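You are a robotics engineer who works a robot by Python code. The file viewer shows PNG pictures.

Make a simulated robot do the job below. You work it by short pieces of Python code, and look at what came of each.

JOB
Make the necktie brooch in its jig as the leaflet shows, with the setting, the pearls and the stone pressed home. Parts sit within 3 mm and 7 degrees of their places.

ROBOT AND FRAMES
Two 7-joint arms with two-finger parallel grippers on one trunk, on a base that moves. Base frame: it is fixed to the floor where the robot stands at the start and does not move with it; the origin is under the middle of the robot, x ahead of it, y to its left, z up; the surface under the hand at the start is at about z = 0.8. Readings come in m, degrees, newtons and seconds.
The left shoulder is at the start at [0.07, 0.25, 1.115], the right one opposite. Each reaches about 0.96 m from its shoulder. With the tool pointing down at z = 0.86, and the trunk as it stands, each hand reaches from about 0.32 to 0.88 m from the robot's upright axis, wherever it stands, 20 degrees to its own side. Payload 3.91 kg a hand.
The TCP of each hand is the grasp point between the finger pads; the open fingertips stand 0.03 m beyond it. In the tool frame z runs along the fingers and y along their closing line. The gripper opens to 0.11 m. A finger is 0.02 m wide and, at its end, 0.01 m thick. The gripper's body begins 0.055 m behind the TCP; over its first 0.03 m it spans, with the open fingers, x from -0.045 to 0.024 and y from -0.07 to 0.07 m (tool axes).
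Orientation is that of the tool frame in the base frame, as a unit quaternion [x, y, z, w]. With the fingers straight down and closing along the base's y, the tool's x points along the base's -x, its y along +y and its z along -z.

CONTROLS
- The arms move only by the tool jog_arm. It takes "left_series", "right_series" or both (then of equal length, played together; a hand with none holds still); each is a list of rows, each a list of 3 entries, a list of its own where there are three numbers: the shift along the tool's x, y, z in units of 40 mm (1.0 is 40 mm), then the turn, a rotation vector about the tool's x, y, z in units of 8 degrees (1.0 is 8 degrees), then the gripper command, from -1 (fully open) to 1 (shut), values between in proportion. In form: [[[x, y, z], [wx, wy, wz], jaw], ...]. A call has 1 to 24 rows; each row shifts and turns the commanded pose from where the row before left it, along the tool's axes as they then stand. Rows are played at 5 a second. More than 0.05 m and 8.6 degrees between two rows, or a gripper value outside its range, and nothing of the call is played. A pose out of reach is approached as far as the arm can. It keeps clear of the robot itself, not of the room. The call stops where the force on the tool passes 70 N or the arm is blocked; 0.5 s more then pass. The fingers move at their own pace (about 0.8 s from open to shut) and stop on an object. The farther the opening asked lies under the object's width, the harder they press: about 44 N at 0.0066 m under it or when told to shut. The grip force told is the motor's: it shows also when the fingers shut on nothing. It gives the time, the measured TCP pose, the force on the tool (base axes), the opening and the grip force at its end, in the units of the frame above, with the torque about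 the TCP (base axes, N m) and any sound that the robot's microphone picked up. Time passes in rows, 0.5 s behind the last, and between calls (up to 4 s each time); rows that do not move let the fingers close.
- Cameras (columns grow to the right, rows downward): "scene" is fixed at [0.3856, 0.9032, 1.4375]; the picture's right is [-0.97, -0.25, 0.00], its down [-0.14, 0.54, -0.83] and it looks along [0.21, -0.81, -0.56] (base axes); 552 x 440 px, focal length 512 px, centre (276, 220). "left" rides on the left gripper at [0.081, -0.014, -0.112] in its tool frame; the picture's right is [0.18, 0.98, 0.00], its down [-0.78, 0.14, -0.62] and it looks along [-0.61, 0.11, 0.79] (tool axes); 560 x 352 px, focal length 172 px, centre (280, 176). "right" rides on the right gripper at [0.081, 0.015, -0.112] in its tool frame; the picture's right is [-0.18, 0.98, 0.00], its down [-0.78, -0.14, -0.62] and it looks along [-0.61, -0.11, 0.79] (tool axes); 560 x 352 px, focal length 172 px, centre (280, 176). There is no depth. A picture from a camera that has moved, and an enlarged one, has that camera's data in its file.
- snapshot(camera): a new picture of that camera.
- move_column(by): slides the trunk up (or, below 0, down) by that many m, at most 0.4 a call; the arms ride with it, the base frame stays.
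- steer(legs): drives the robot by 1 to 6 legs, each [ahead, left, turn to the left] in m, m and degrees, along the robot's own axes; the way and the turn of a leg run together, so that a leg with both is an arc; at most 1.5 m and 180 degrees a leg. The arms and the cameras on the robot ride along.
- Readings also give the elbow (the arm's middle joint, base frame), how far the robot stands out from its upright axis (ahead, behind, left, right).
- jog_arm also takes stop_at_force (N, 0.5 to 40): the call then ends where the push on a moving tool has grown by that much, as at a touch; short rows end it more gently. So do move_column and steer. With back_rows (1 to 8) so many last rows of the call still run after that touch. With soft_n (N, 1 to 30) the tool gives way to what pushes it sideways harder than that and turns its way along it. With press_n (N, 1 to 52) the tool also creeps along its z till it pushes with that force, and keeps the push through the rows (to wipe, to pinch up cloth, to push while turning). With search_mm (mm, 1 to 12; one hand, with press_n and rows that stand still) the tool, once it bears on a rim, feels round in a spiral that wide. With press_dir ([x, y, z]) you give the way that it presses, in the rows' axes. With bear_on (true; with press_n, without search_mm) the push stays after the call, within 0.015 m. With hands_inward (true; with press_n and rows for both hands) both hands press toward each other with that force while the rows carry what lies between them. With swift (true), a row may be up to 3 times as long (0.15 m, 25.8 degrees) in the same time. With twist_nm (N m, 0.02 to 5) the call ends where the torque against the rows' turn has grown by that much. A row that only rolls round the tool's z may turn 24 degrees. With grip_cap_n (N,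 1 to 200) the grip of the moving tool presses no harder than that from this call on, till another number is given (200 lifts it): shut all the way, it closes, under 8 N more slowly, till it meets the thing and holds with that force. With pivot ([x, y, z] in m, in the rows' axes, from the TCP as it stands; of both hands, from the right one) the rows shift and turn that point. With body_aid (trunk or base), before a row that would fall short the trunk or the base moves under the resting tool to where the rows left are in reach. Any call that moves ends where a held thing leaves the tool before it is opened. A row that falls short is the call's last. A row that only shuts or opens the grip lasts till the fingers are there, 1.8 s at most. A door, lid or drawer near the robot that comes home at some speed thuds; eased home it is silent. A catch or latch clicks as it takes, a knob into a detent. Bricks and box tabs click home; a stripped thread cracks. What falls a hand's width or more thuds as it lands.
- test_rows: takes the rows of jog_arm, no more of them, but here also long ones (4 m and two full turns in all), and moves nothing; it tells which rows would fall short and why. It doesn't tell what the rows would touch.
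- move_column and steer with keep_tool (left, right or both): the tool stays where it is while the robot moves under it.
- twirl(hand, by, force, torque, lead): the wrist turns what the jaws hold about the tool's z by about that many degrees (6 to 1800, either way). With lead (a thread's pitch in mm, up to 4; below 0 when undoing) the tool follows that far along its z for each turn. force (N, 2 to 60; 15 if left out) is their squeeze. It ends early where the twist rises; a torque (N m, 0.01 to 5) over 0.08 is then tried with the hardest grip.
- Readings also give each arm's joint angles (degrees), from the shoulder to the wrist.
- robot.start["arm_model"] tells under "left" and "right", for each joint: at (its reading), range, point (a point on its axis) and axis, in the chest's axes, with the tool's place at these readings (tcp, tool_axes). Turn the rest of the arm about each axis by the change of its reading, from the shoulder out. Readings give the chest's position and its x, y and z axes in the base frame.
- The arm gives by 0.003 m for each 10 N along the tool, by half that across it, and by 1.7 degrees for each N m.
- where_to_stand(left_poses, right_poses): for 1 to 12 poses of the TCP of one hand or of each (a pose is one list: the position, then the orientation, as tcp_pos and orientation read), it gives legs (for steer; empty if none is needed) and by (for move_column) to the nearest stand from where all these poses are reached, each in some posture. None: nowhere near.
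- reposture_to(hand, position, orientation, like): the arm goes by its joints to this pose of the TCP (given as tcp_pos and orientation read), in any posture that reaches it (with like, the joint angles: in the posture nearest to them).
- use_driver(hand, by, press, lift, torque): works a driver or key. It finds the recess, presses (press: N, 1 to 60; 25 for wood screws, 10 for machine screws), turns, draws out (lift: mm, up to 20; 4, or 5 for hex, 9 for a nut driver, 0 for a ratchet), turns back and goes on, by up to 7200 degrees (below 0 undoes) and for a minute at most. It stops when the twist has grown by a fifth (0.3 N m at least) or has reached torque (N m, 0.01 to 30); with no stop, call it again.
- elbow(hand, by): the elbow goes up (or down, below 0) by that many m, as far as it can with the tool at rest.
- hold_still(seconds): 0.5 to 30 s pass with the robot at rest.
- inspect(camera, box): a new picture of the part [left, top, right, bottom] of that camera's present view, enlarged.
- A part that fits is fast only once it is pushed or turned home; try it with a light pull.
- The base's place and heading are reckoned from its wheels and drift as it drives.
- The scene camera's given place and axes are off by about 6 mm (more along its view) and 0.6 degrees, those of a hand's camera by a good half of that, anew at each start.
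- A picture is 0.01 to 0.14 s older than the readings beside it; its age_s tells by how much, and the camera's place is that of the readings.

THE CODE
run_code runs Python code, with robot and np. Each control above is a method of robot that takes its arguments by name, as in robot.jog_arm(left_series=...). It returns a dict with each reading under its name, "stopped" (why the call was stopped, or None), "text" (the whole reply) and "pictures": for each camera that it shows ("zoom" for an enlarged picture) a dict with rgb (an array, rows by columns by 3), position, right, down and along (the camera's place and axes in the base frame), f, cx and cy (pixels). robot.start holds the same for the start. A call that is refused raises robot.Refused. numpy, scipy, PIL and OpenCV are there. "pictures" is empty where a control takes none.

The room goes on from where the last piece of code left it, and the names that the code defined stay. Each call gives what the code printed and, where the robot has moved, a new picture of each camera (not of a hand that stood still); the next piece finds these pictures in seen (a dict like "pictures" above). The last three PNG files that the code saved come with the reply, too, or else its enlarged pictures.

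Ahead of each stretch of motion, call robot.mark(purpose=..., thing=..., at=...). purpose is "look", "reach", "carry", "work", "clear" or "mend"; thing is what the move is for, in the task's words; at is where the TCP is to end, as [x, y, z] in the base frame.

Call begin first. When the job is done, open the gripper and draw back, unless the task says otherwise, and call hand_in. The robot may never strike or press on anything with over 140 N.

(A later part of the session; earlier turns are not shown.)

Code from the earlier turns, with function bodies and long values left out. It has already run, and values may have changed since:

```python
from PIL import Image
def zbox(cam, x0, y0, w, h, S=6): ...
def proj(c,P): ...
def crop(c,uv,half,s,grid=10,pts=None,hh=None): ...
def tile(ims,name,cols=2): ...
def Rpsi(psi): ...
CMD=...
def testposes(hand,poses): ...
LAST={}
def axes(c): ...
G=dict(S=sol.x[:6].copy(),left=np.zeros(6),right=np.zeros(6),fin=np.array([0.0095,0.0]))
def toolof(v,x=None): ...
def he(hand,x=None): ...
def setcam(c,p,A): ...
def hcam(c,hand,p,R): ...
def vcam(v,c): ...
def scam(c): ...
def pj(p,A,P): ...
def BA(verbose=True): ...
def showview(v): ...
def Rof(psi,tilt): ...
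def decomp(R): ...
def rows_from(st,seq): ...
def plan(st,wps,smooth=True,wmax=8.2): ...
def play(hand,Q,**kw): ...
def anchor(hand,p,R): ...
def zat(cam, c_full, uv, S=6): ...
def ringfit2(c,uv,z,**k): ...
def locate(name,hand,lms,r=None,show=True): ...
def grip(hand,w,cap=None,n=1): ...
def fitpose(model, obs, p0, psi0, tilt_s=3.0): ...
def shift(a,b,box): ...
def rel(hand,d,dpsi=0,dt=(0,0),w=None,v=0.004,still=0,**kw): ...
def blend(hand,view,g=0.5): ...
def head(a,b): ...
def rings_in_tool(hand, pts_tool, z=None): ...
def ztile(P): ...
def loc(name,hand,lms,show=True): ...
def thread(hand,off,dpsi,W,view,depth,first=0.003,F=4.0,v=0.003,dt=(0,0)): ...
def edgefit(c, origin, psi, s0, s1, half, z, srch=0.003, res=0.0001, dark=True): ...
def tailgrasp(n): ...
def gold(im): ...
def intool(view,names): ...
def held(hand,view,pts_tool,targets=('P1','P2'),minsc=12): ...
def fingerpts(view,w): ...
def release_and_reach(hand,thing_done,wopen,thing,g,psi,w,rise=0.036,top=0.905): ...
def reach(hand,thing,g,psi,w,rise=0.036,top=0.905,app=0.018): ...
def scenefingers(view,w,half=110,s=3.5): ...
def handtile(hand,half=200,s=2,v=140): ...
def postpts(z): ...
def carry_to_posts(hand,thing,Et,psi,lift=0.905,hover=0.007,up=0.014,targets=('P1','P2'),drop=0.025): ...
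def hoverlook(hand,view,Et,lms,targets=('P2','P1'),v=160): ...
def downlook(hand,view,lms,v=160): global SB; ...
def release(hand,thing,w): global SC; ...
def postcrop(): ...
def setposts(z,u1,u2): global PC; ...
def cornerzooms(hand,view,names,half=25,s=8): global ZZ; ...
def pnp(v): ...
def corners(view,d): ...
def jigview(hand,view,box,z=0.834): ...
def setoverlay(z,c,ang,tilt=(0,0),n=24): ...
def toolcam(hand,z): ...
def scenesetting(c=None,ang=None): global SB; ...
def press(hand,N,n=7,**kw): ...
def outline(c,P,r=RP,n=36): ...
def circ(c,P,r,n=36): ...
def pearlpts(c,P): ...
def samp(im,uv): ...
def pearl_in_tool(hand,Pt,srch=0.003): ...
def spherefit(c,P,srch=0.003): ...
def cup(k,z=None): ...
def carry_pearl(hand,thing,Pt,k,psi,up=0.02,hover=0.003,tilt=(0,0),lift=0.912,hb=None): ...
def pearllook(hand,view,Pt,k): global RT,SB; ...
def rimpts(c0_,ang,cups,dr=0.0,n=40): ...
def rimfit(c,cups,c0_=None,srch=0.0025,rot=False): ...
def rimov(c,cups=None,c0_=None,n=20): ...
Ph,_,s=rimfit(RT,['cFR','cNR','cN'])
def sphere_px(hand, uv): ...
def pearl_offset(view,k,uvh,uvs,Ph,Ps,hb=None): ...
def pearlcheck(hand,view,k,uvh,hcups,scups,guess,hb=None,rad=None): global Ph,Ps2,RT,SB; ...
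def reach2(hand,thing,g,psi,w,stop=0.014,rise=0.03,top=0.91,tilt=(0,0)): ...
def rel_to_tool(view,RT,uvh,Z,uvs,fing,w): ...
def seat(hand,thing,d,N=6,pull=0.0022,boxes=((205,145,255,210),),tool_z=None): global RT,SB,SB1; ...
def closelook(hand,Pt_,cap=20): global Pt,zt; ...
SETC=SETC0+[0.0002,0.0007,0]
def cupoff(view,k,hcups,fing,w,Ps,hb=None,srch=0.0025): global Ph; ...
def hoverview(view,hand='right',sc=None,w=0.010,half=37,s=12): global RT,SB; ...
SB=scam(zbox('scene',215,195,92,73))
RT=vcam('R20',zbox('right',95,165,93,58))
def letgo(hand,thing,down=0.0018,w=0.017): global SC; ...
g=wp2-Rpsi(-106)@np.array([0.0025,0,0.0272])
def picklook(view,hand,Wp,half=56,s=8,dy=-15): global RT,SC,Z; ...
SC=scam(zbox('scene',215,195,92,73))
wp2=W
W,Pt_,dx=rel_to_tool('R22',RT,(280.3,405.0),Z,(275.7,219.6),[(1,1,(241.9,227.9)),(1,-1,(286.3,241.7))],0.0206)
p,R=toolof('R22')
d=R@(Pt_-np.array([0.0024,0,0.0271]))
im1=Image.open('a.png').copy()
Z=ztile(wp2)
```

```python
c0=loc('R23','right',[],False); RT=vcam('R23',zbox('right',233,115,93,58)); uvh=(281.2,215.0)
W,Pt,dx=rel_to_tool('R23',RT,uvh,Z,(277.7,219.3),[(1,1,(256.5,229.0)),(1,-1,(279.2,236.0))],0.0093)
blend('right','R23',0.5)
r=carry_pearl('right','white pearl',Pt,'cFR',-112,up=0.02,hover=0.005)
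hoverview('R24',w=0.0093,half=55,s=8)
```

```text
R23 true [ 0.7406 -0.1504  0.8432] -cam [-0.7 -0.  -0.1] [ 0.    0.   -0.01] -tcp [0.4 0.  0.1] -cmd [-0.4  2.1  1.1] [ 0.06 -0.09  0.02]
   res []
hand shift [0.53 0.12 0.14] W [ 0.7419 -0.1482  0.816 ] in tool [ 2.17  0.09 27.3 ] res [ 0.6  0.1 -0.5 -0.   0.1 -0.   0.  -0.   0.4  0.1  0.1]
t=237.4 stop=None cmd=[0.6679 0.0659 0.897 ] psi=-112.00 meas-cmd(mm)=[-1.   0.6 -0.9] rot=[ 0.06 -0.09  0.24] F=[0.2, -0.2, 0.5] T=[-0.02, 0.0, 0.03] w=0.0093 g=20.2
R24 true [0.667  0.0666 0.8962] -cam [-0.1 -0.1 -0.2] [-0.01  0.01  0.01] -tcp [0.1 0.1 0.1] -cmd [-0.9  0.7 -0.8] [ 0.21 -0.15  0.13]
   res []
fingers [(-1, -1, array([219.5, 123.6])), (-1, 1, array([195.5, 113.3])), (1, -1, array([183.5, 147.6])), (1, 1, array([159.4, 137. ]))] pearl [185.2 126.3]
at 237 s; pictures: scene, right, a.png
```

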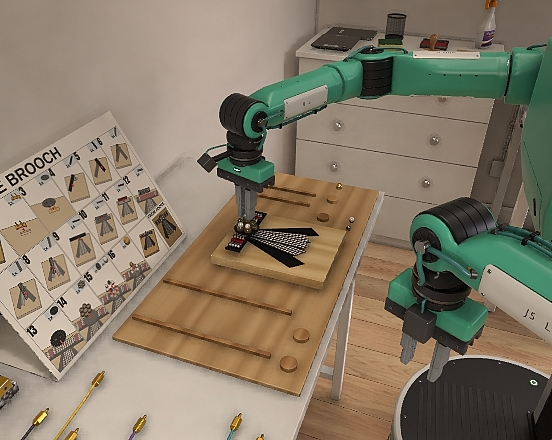

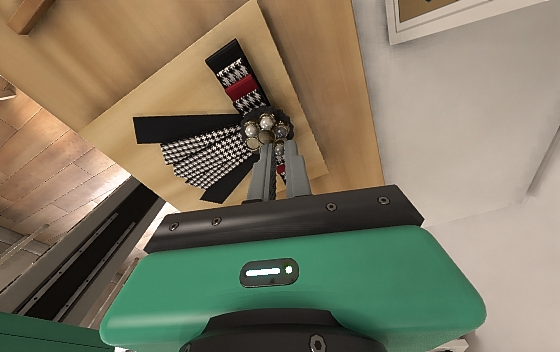

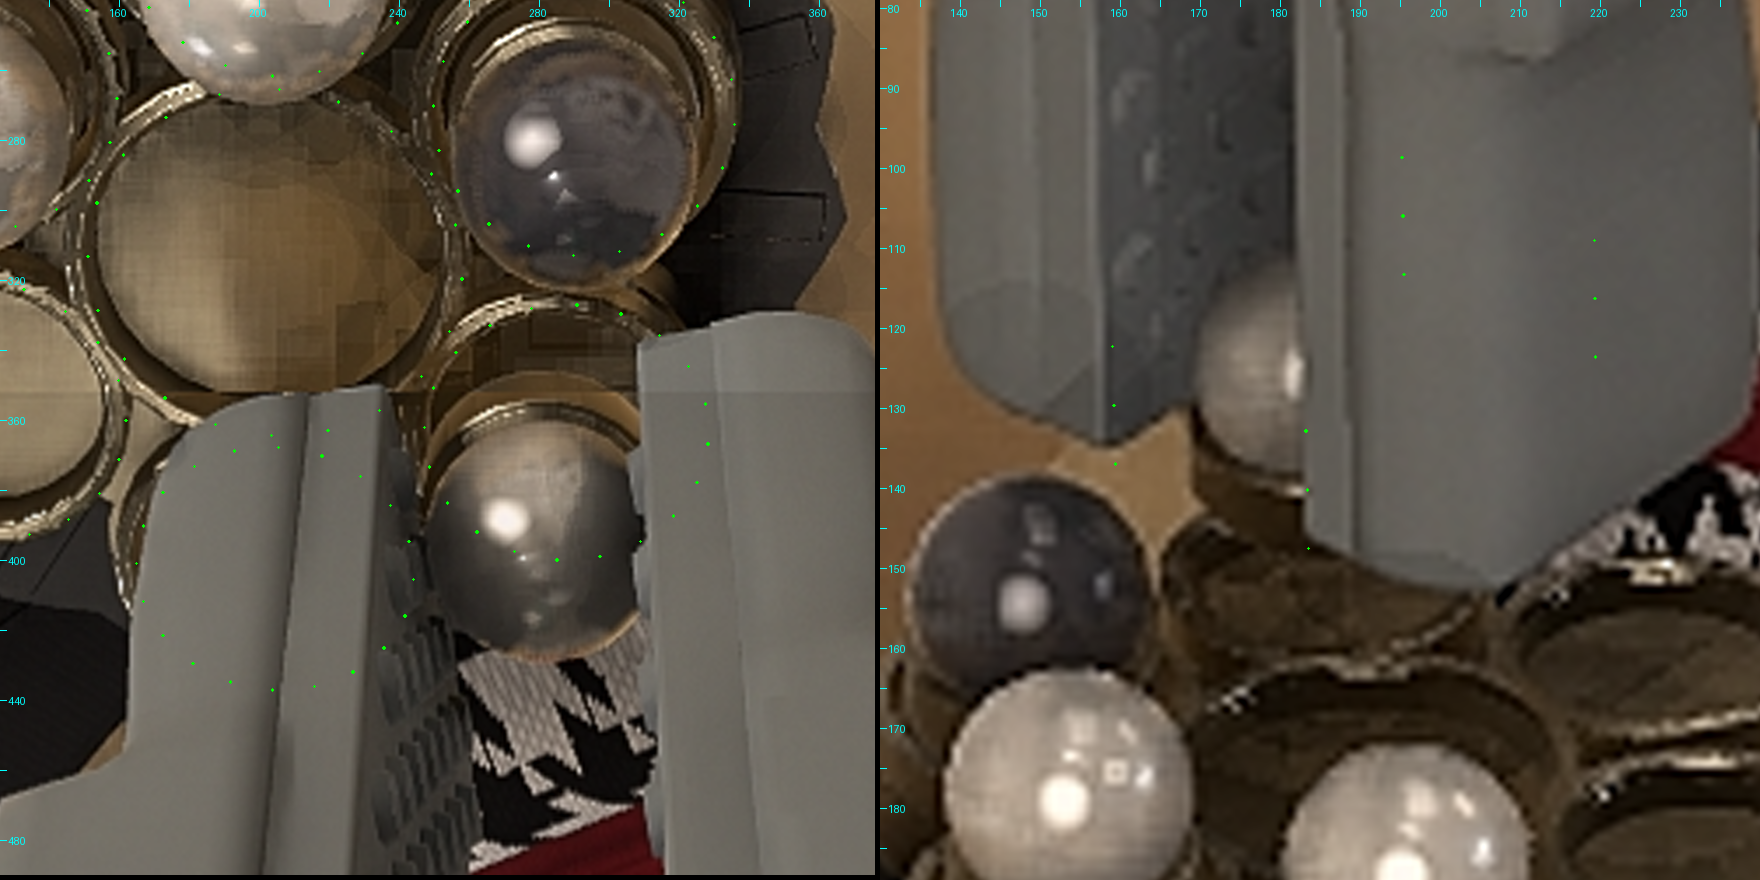

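```python
Ps2,_,s1=rimfit(SB,['cN','cNR','c0'],srch=0.0016); print((Ps2-SETC)*1000,s1)
off,dx=cupoff('R24','cFR',['cN','c0','cFR'],[(1,1,(158.7,135.0)),(1,-1,(183.2,145.8))],0.0093,Ps2)
off2,W=pearl_offset('R24','cFR',uvh,(184.7,124.6),Ph,Ps2)
o=(off+off2)/2
if np.abs(off-off2).max()<0.0008:
    r=rel('right',[-o[0],-o[1],-(o[2]-0.0026)],v=0.0015)
    hoverview('R25',w=0.0093,half=55,s=8)
```

```text
[-0.44  0.2   0.  ] 0.8995585749992484
hand shift [ 0.26 -0.27  0.54] W [0.6685 0.0676 0.8582] in tool [ 1.52  0.59 38.56] res [ 0.2  0.2 -0.2 -0.1 -0.   0.  -0.   0.   0.2 -0.2  0.4]
hand fit [-0.34  0.42  0.  ] 1.03 pearl-cup mm [-0.25  0.75  5.06]
pearl-cup mm [-0.26  0.74  4.99] e [array([ 0. , -0.1]), array([ 0., -0.])] tool [ 2.59  0.16 26.54]
t=238.2 stop=None cmd=[0.6681 0.0651 0.8946] psi=-112.00 meas-cmd(mm)=[-1.5  1.2  0.1] rot=[ 0.06 -0.09  0.24] F=[-0.6, 0.3, -0.1] T=[-0.03, 0.02, -0.02] w=0.0093 g=20.5
R25 true [0.6662 0.066  0.8943] -cam [0.6 0.4 0.6] [-0.01  0.    0.01] -tcp [-0.4 -0.3 -0.4] -cmd [-1.9  0.9 -0.2] [ 0.23 -0.11  0.17]
   res []
fingers [(-1, -1, array([222.1, 127.7])), (-1, 1, array([198.1, 117.4])), (1, -1, array([186.3, 151.7])), (1, 1, array([162.2, 141.2]))] pearl [187.9 130.4]
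at 238 s; pictures: scene, a.png
```

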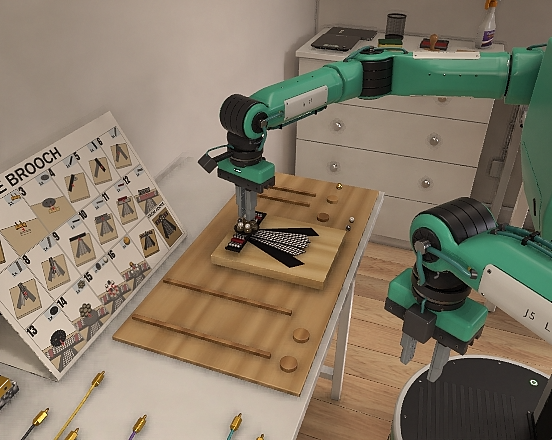

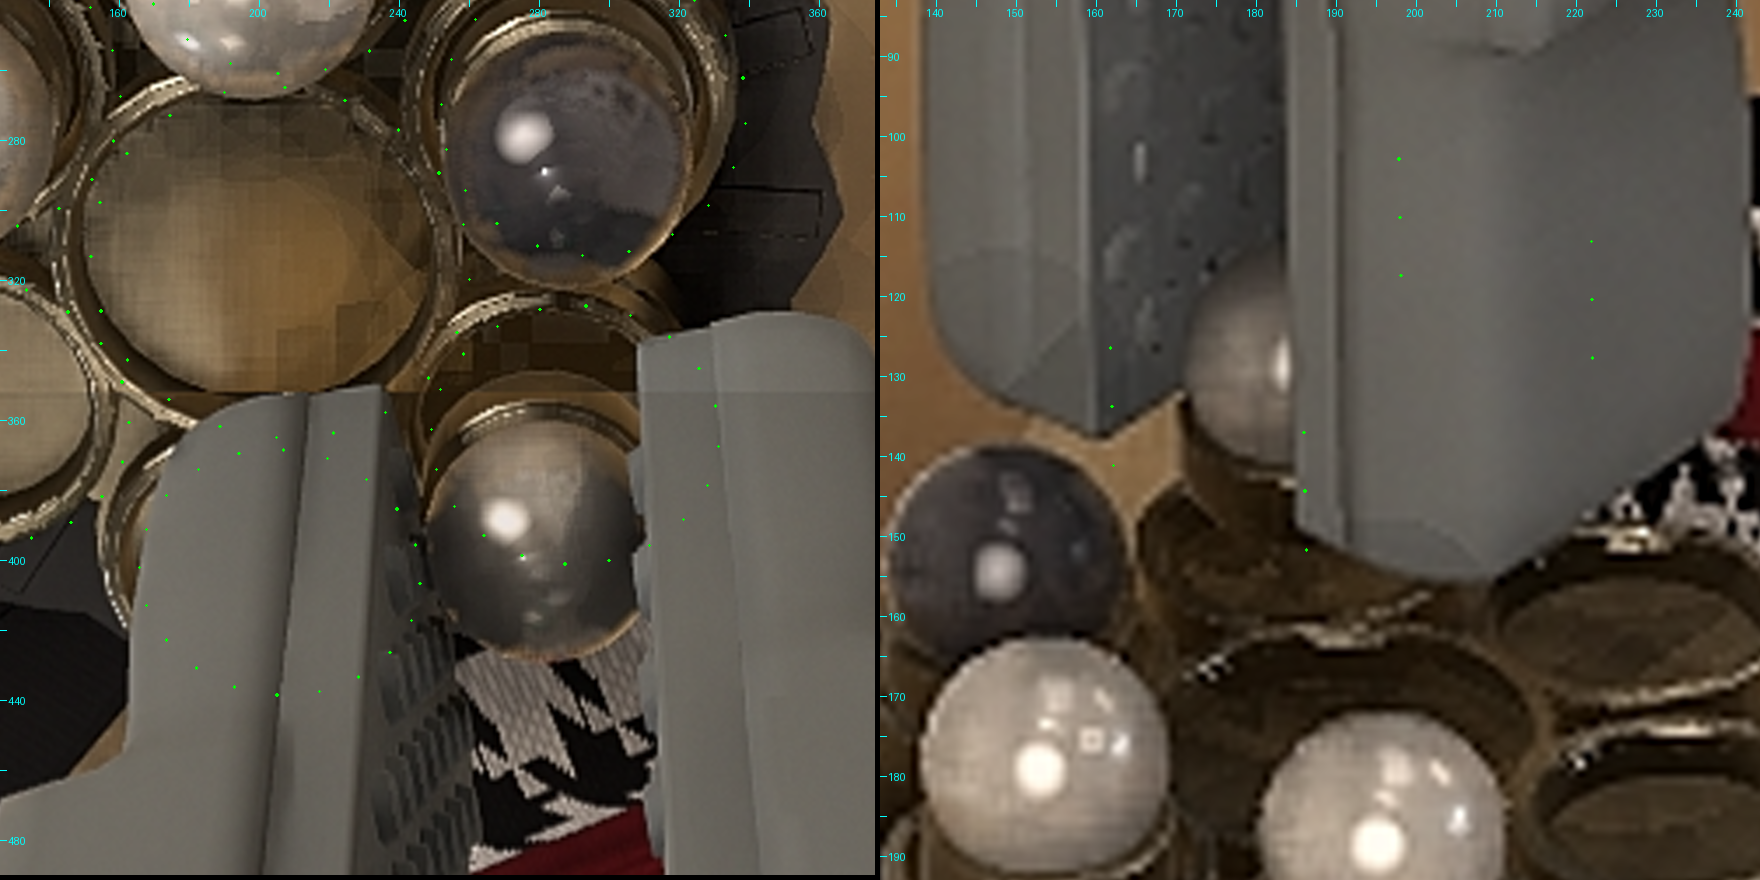

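```python
Ps2,_,s1=rimfit(SB,['cN','cNR','c0'],srch=0.0016); print((Ps2-SETC)*1000,s1)
off,dx=cupoff('R25','cFR',['cN','c0','cFR'],[(1,1,(160.6,137.9)),(1,-1,(185.1,148.7))],0.0093,Ps2)
if np.linalg.norm(off[:2])<0.0008:
    r=seat('right','white pearl',[-off[0],-off[1],-0.009],pull=0.003,boxes=((130,160,215,222),(215,165,262,225)))
```

```text
[-0.44  0.2   0.  ] 0.9004718506662804
hand shift [ 0.61 -0.39  0.89] W [0.6683 0.0679 0.8584] in tool [ 2.45  0.55 36.82] res [ 0.2  0.2 -0.2  0.   0.1 -0.1  0.  -0.1  0.4 -0.3  0.6]
hand fit [-0.78  0.82  0.  ] 1.08 pearl-cup mm [-0.56 -0.13  3.32]
t=240.5 stop=stopped in row 9 (right hand): the force on the tool changed by as much as was asked; the commanded pose now lies on the row's line, as far along as the tool got cmd=[0.6687 0.0652 0.8856] psi=-112.00 meas-cmd(mm)=[-1.7 -1.1  4. ] rot=[0.09 0.06 0.24] F=[-0.2, 0.0, 1.1] T=[0.03, 0.05, 0.04] w=0.0093 g=19.7
{'heard': 'snap'}
t=241.3 stop=None cmd=[0.6687 0.0652 0.8926] psi=-112.00 meas-cmd(mm)=[-1.7 -1.  -2. ] rot=[0.09 0.06 0.24] F=[-0.9, 1.0, -0.6] T=[-0.02, 0.07, -0.01] w=0.0093 g=19.9
setting shift px [array([ 0.12, -1.07]), array([-0.12, -1.68])]
at 241 s; pictures: scene, right, a.png
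```

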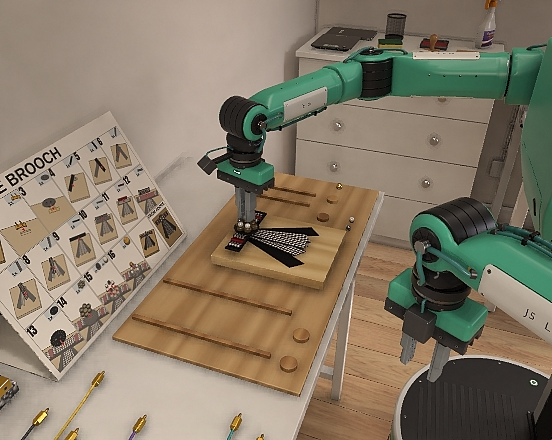

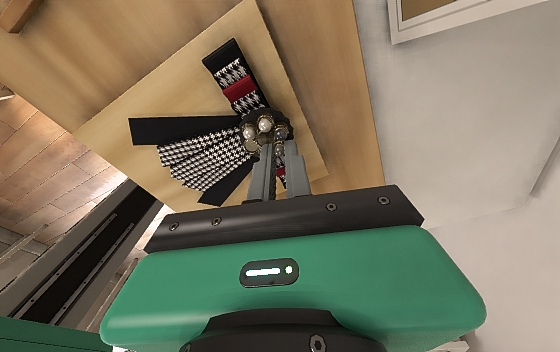

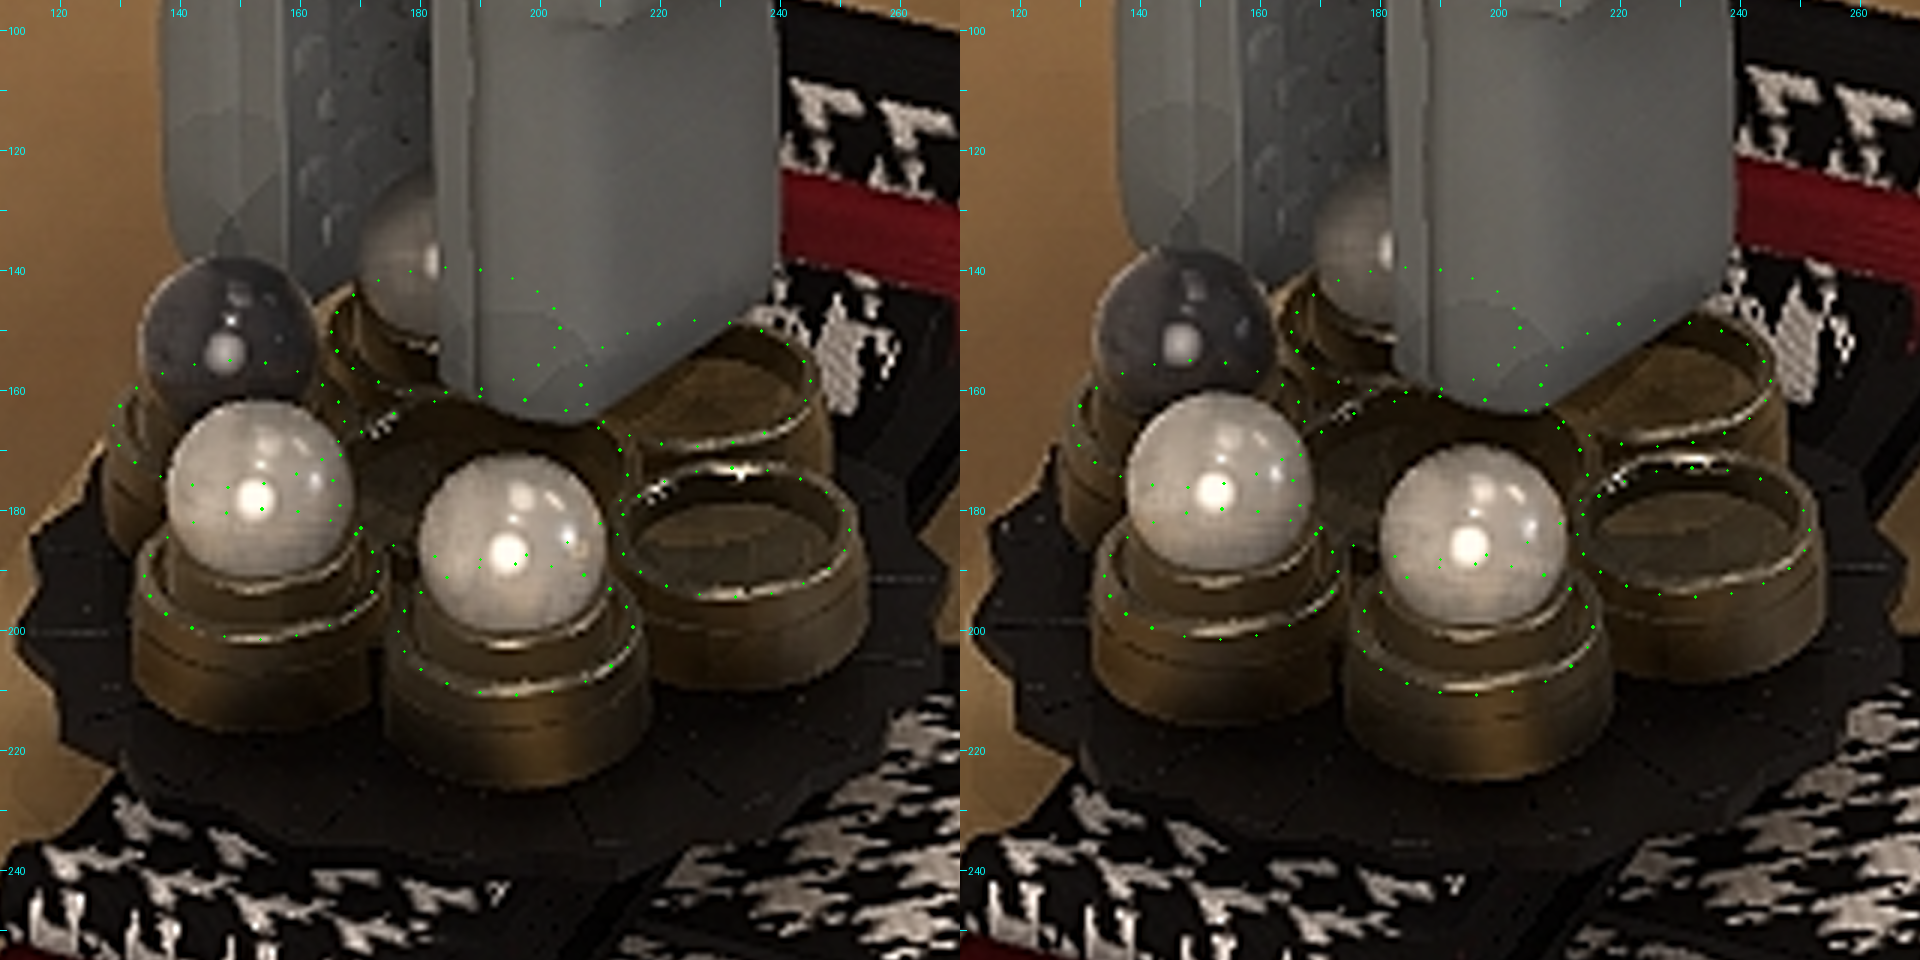

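```python
wp4=np.array([0.4612,-0.0634,0.8156]); Z=ztile(wp4)
im0=crop(Z,proj(Z,wp4)+[0,20],70,6,pts=pearlpts(Z,wp4))
wq,s=spherefit(Z,wp4,0.002); print(wq,s)
g=wp4-Rpsi(-5)@np.array([-0.003,0,0.0272]); print(g)
testposes('right',[(g+[0,0,0.05],-5),(g,-5)])
letgo('right','white pearl',0.0018)
r=reach2('right','white pearl',g,-5,0.022,top=0.92)
picklook('R26','right',wp4)
SC=scam(zbox('scene',215,195,92,73)); tile([im0,crop(SC,proj(SC,SETC),70,6,pts=rimov(SC))],'b.png')
```

```text
[ 0.4613 -0.0633  0.8156] 2.4290346100772937
[ 0.4582 -0.0631  0.8428]
every row is in reach
t=242.0 stop=None cmd=[0.6687 0.0652 0.8908] psi=-112.00 meas-cmd(mm)=[-1.4  0.4  0.1] rot=[ 0.06 -0.09  0.24] F=[-0.4, -0.3, 0.9] T=[-0.01, 0.01, 0.02] w=0.0093 g=20.1
t=242.6 stop=None cmd=[0.6687 0.0652 0.8908] psi=-112.00 meas-cmd(mm)=[-1.4  0.1 -1.3] rot=[-0.09 -0.06  0.24] F=[0.8, -0.2, -0.1] T=[-0.01, -0.01, 0.0] w=0.0176 g=0.0
{'left_mean force': [-0.05, 0.03, -0.39], 'right_mean force': [0.02, -0.31, 0.19]}
t=247.0 stop=None cmd=[ 0.4582 -0.0631  0.8568] psi=-5.00 meas-cmd(mm)=[-0.1 -0.7  0.7] rot=[-0.12 -0.11 -0.27] F=[0.2, -0.2, 0.2] T=[0.03, 0.02, 0.02] w=0.0222 g=0.0
R26 true [ 0.4574 -0.0643  0.8576] -cam [ 1.2  0.8 -0.1] [-0.    0.01 -0.01] -tcp [-0.7 -0.5  0.1] -cmd [-0.8 -1.1  0.8] [-0.07 -0.21 -0.18]
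   res []
hand px [293.9 379.7] scene px [276.2 219.8] fingers [(-1, -1, array([271.3, 172.1])), (-1, 1, array([256.5, 203.9])), (1, -1, array([322.1, 182.4])), (1, 1, array([308.1, 214.6]))]
at 247 s; pictures: scene, right, a.png, b.png
```

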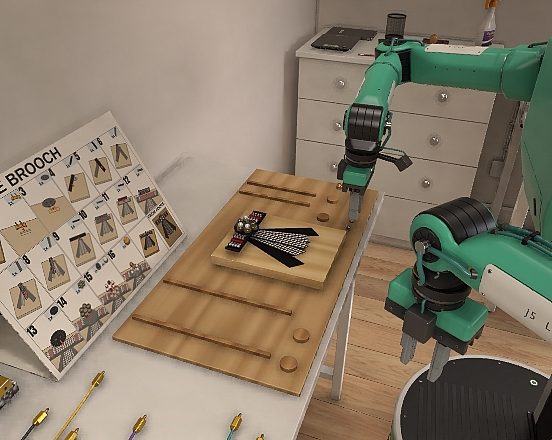

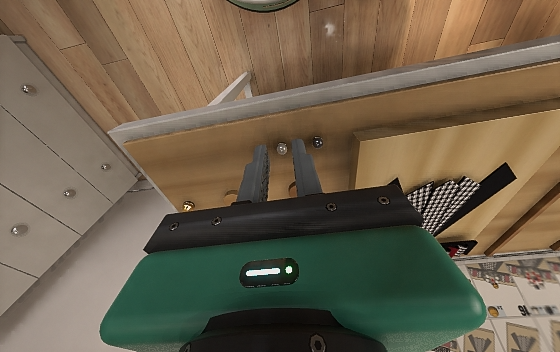

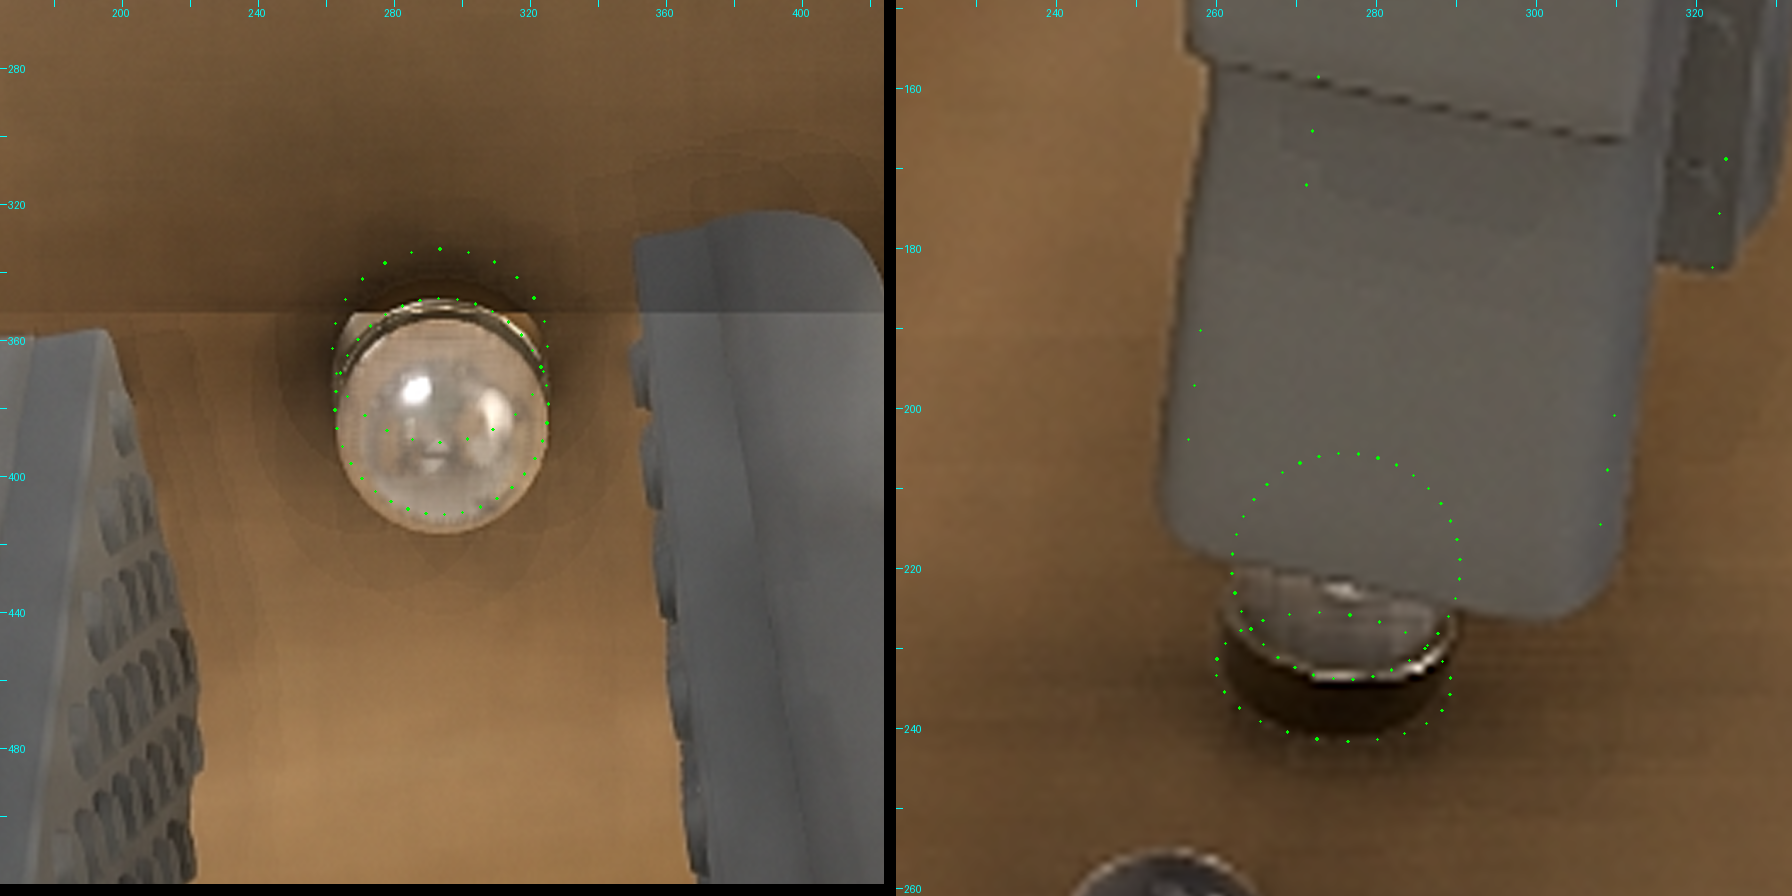

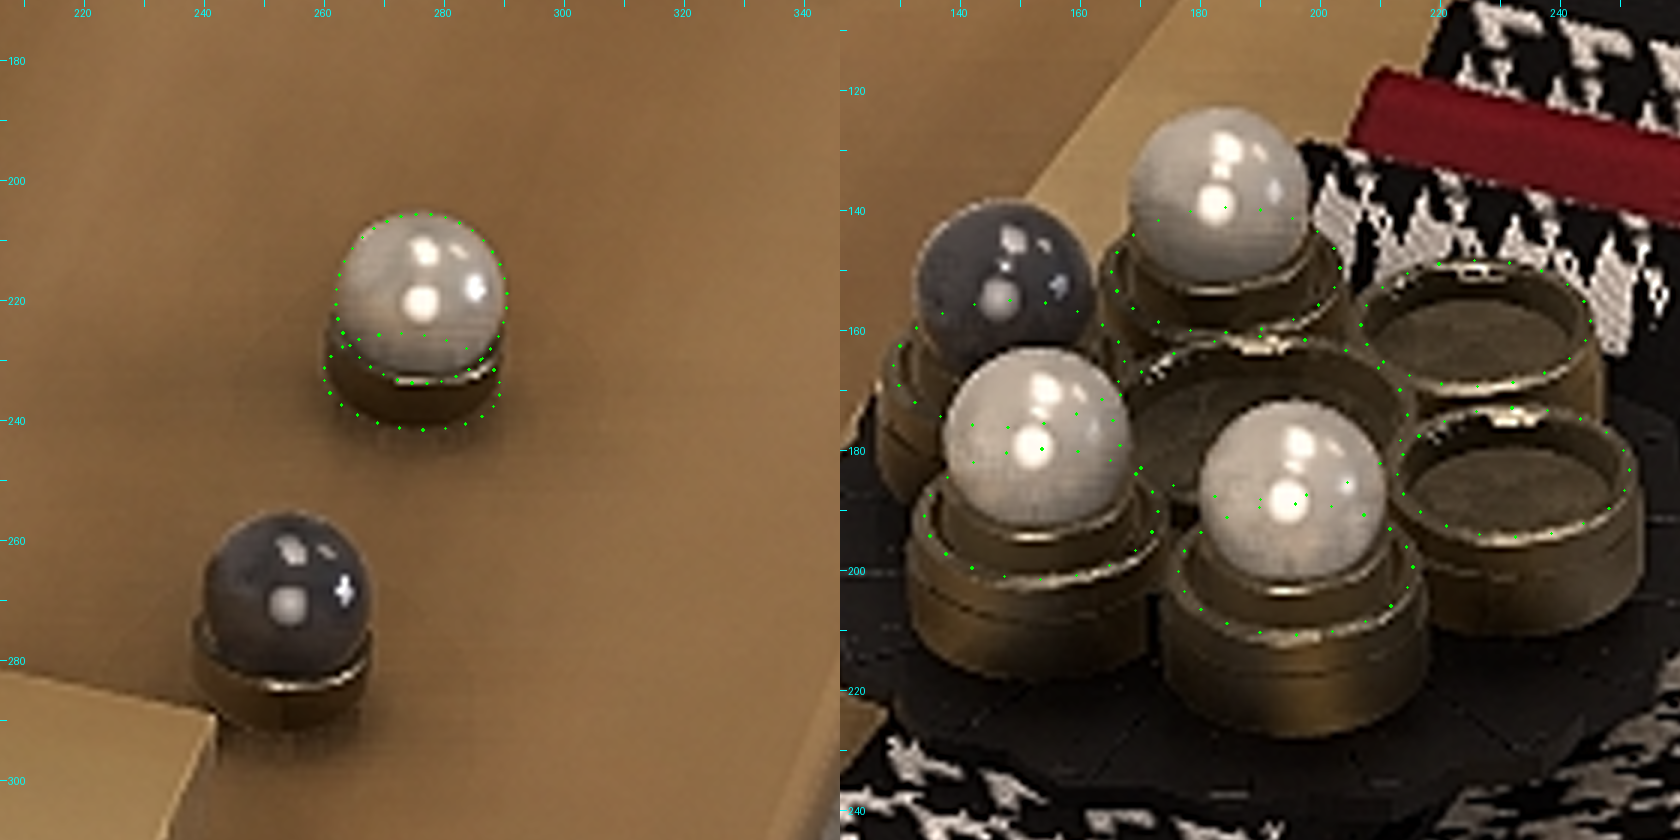

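```python
W,Pt_,dx=rel_to_tool('R26',RT,(294.4,385.2),Z,(276.1,219.7),[(1,-1,(324.2,183.0))],0.0222)
p,R=toolof('R26'); d=R@(Pt_-np.array([-0.003,0,0.0271])); print(d*1000); wp4=W
r=rel('right',d,v=0.005,stop_at_force=5)
picklook('R27','right',wp4,dy=0)
```

```text
hand shift [-0.81  0.03 -0.14] W [ 0.4613 -0.0635  0.8156] in tool [-4.5   1.19 41.87] res [-0.   0.1 -0.1 -0.1  0.  -0.1 -0.6  0.  -0.1]
[  1.6554   1.0296 -14.7679]
t=248.0 stop=None cmd=[ 0.4599 -0.0621  0.842 ] psi=-5.00 meas-cmd(mm)=[-1.8 -0.9  1.2] rot=[-0.12 -0.11 -0.27] F=[-0.1, -1.0, 0.4] T=[0.01, 0.0, 0.02] w=0.0222 g=0.0
R27 true [ 0.4584 -0.063   0.8425] -cam [-0.5 -0.   1.2] [-0.    0.   -0.01] -tcp [ 0.3  0.  -0.7] -cmd [-1.4 -0.9  0.5] [-0.09 -0.16 -0.15]
   res []
hand px [284.9 423.9] scene px [276.  220.2] fingers [(-1, -1, array([264.4, 207.6])), (-1, 1, array([249.7, 239.9])), (1, -1, array([314.9, 218. ])), (1, 1, array([300.9, 250.5]))]
at 248 s; pictures: scene, right, a.png
```

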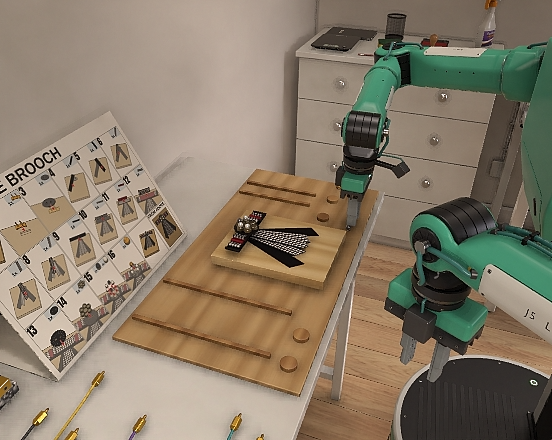

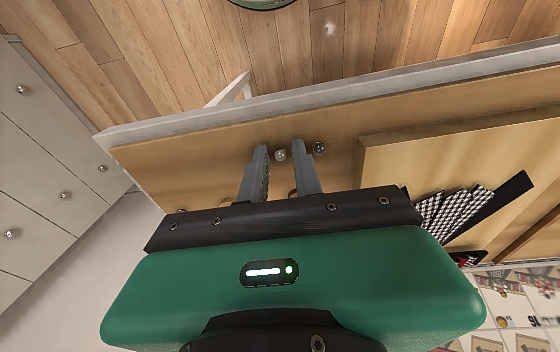

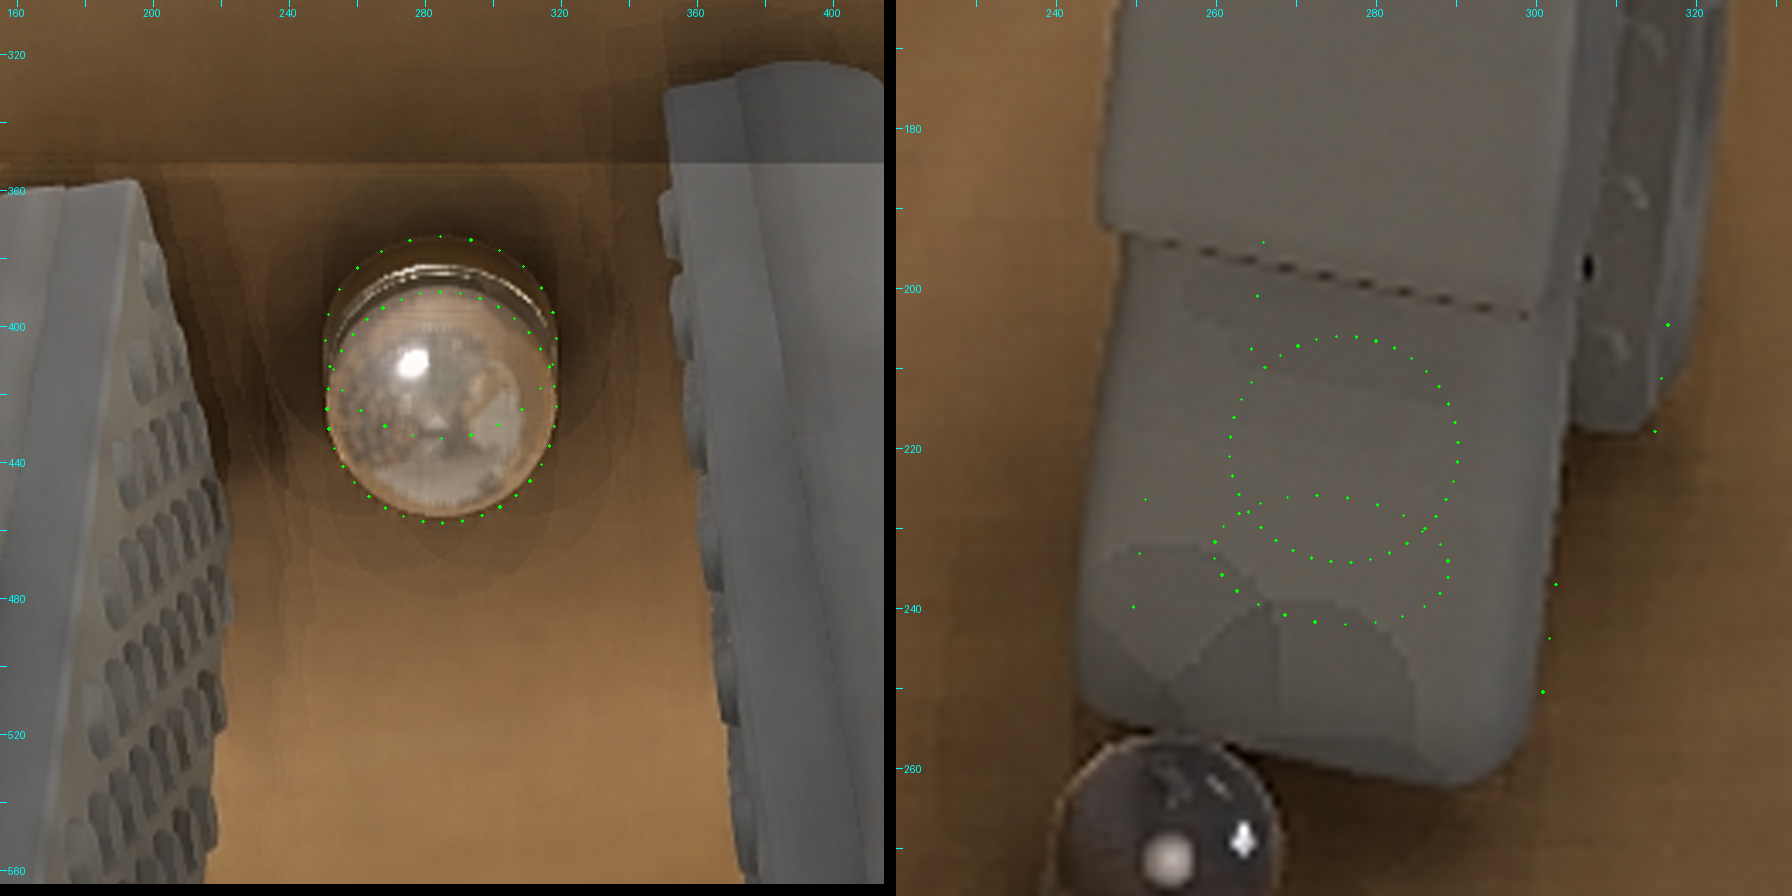

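```python
W,Pt_,dx=rel_to_tool('R27',RT,(285.2,422.6),Z,(275.9,220.2),[(1,-1,(312.8,218.2))],0.0222)
r=closelook('right',Pt_)
```

```text
hand shift [ 0.62  0.15 -0.2 ] W [ 0.4614 -0.0632  0.8159] in tool [-2.29 -0.09 26.46] res [ 0.3  0.2 -0.2 -0.2  0.  -0.2  0.4  0.1 -0.1]
t=249.0 stop=None cmd=[ 0.4599 -0.0621  0.842 ] psi=-5.00 meas-cmd(mm)=[-1.3 -1.  -0.7] rot=[-0.11  0.   -0.27] F=[-0.7, 1.3, 1.8] T=[0.03, 0.0, 0.01] w=0.0096 g=18.2
{'left_mean force': [-0.04, -0.13, -0.03], 'right_mean force': [-0.25, 0.19, 0.72]}
[285.7937 242.3533]
at 249 s; pictures: scene, right, a.png
```

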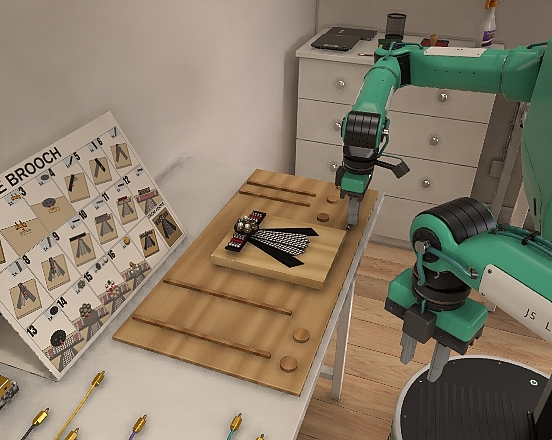

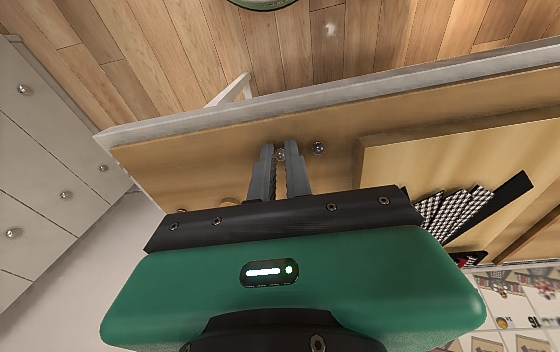

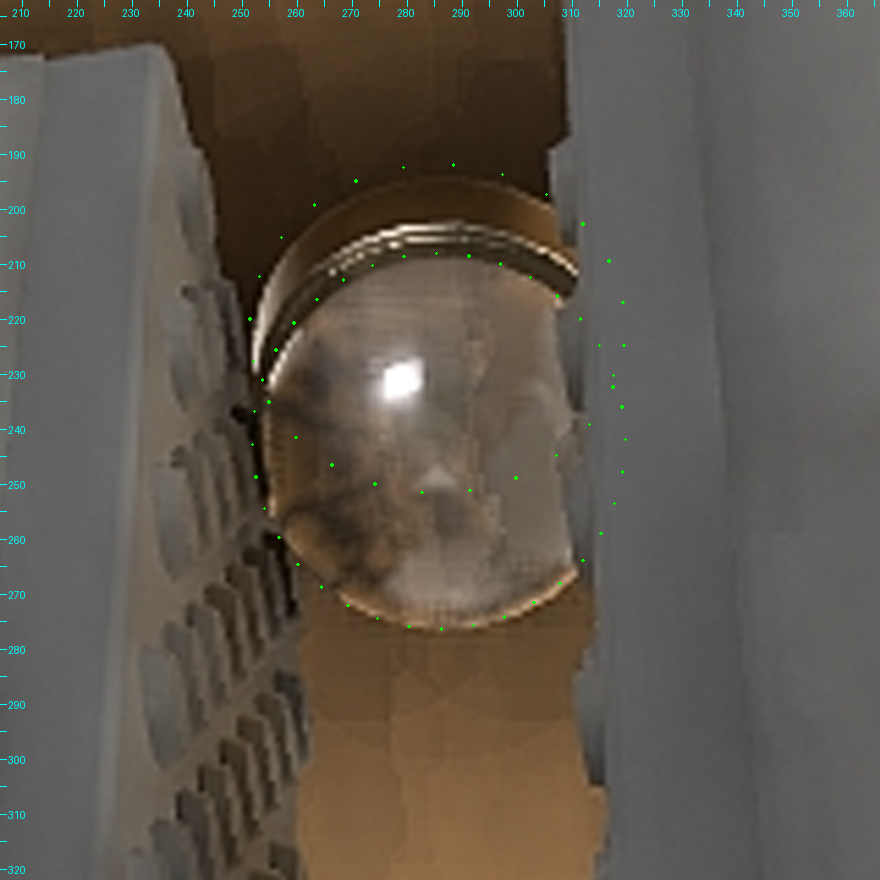

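```python
Pt=np.array([-0.0024,0.00015,0.0265]); uvh=(286.9,242.7)
blend('right','R27',0.5)
r=carry_pearl('right','white pearl',Pt,'cNR',-5,up=0.022,hover=0.005)
hoverview('R28',w=0.0096,half=55,s=8)
```

```text
t=252.3 stop=None cmd=[0.6508 0.0692 0.8962] psi=-5.00 meas-cmd(mm)=[-0.8  0.9  1. ] rot=[-0.35 -0.1  -0.16] F=[-0.1, 0.3, -0.7] T=[-0.01, 0.0, -0.01] w=0.0096 g=18.0
R28 true [0.6498 0.0701 0.897 ] -cam [ 0.4 -0.   0.2] [-0.01 -0.01  0.01] -tcp [-0.2  0.  -0.2] -cmd [-1.   0.9  0.8] [-0.22 -0.03 -0.29]
   res []
fingers [(-1, -1, array([214.6, 127.1])), (-1, 1, array([202.1, 143.5])), (1, -1, array([266.8, 138.4])), (1, 1, array([254.6, 155. ]))] pearl [227.7 131.3]
at 252 s; pictures: scene, right, a.png
```

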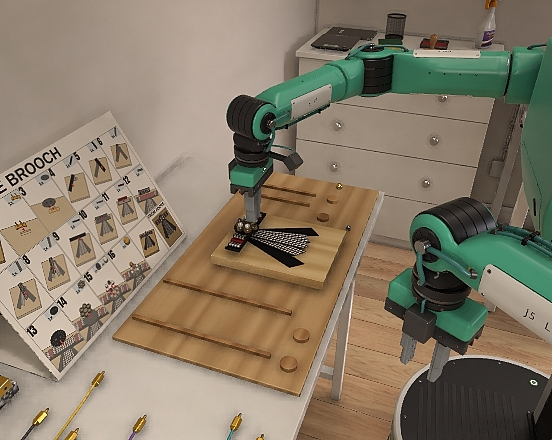

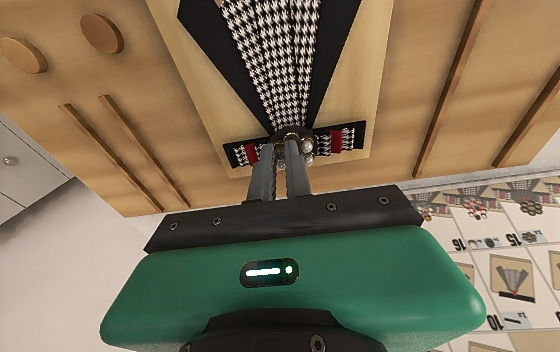

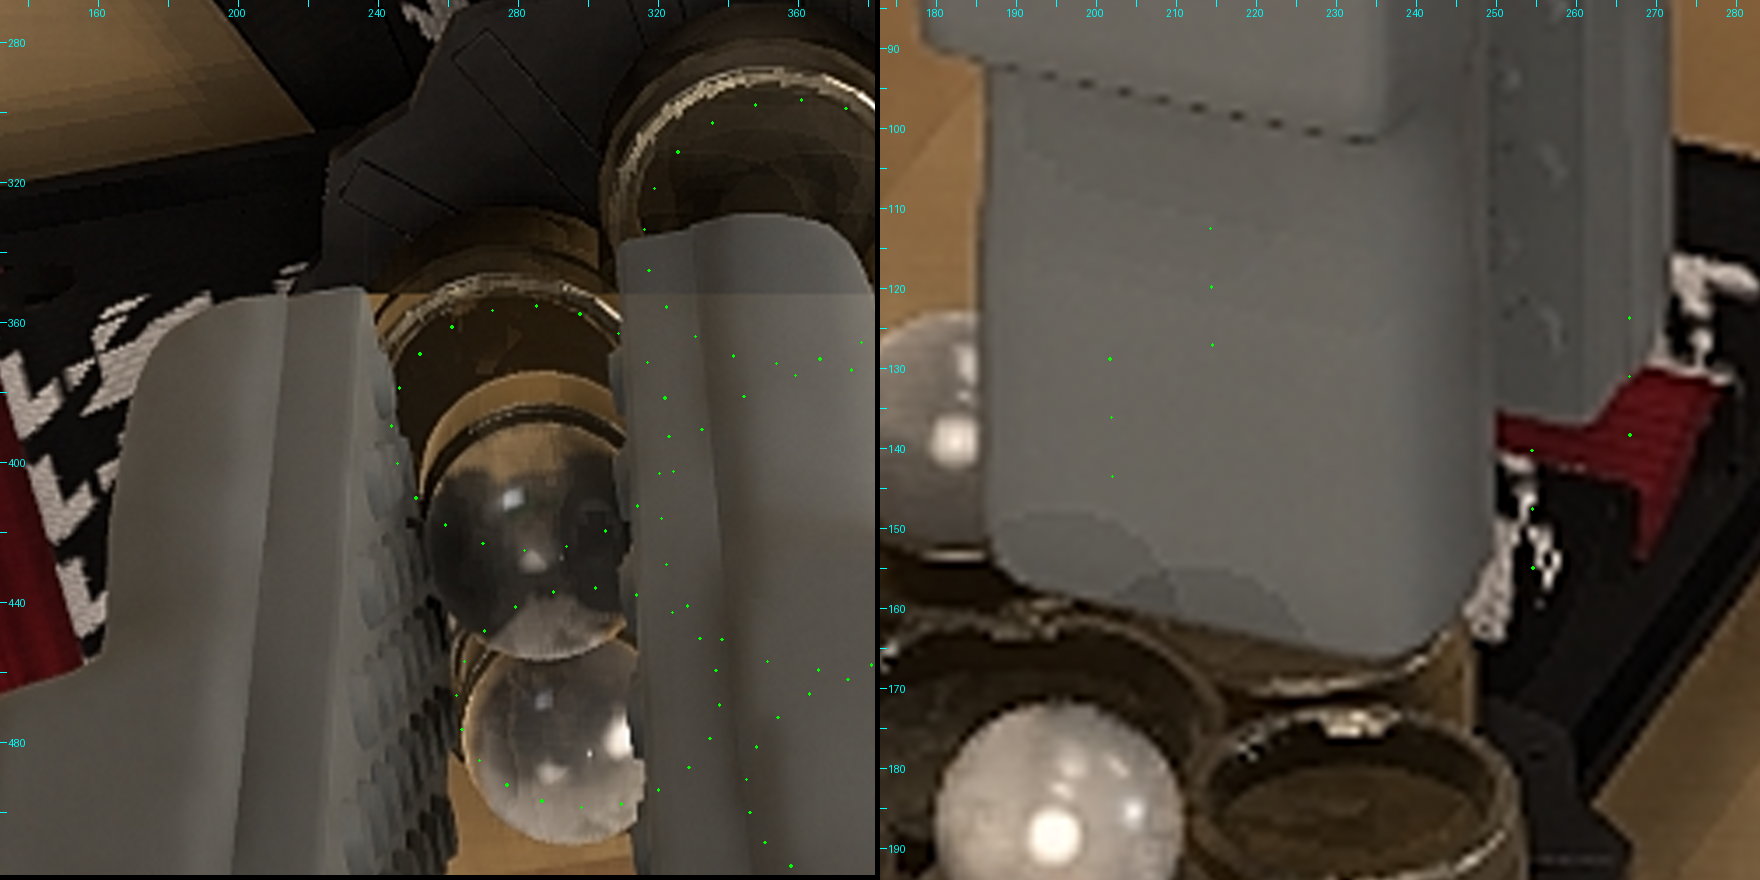

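```python
Ps2,_,s1=rimfit(SC,['cN','cNR','c0'],srch=0.0016); print((Ps2-SETC)*1000,s1, shift(SC,SB,(130,175,255,225)))
off,dx=cupoff('R28','cNR',['cN','cNR'],[(1,-1,(261.9,137.1))],0.0096,Ps2,srch=0.003)
crop(RT,(310,370),110,4,grid=20,pts=rimov(RT,None,Ph)).save('b.png')
o=off
if np.linalg.norm(o[:2])<0.0025:
    r=rel('right',[-o[0],-o[1],-(o[2]-0.0028)],v=0.0015)
    hoverview('R29',w=0.0096,half=55,s=8)
```

```text
[-0.08  0.24  0.  ] 1.0421438436655825 ((0.5719487587250214, -0.04085422750647538), 0.9166952914428711)
hand shift [1.46 0.23 0.29] W [0.6536 0.0684 0.8579] in tool [-2.51 -1.62 39.48] res [ 0.6  0.3 -0.4 -0.2 -0.1 -0.3  1.   0.2  0.2]
hand fit [-1.48 -0.88  0.  ] 1.16 pearl-cup mm [0.04 1.82 6.77]
t=253.3 stop=None cmd=[0.6508 0.0674 0.8922] psi=-5.00 meas-cmd(mm)=[-1.3  1.2 -0.1] rot=[-0.11  0.12  0.19] F=[0.1, 1.0, 0.0] T=[0.02, -0.01, -0.02] w=0.0096 g=18.6
R29 true [0.6495 0.0681 0.8919] -cam [0.  0.9 0.3] [-0.    0.    0.01] -tcp [-0.  -0.5 -0.2] -cmd [-1.3  0.7 -0.3] [-0.07  0.12  0.07]
   res []
fingers [(-1, -1, array([217.3, 136.8])), (-1, 1, array([205.1, 153.2])), (1, -1, array([269.4, 147.8])), (1, 1, array([257.5, 164.4]))] pearl [230.5 140.9]
at 253 s; pictures: scene, right, b.png, a.png
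```

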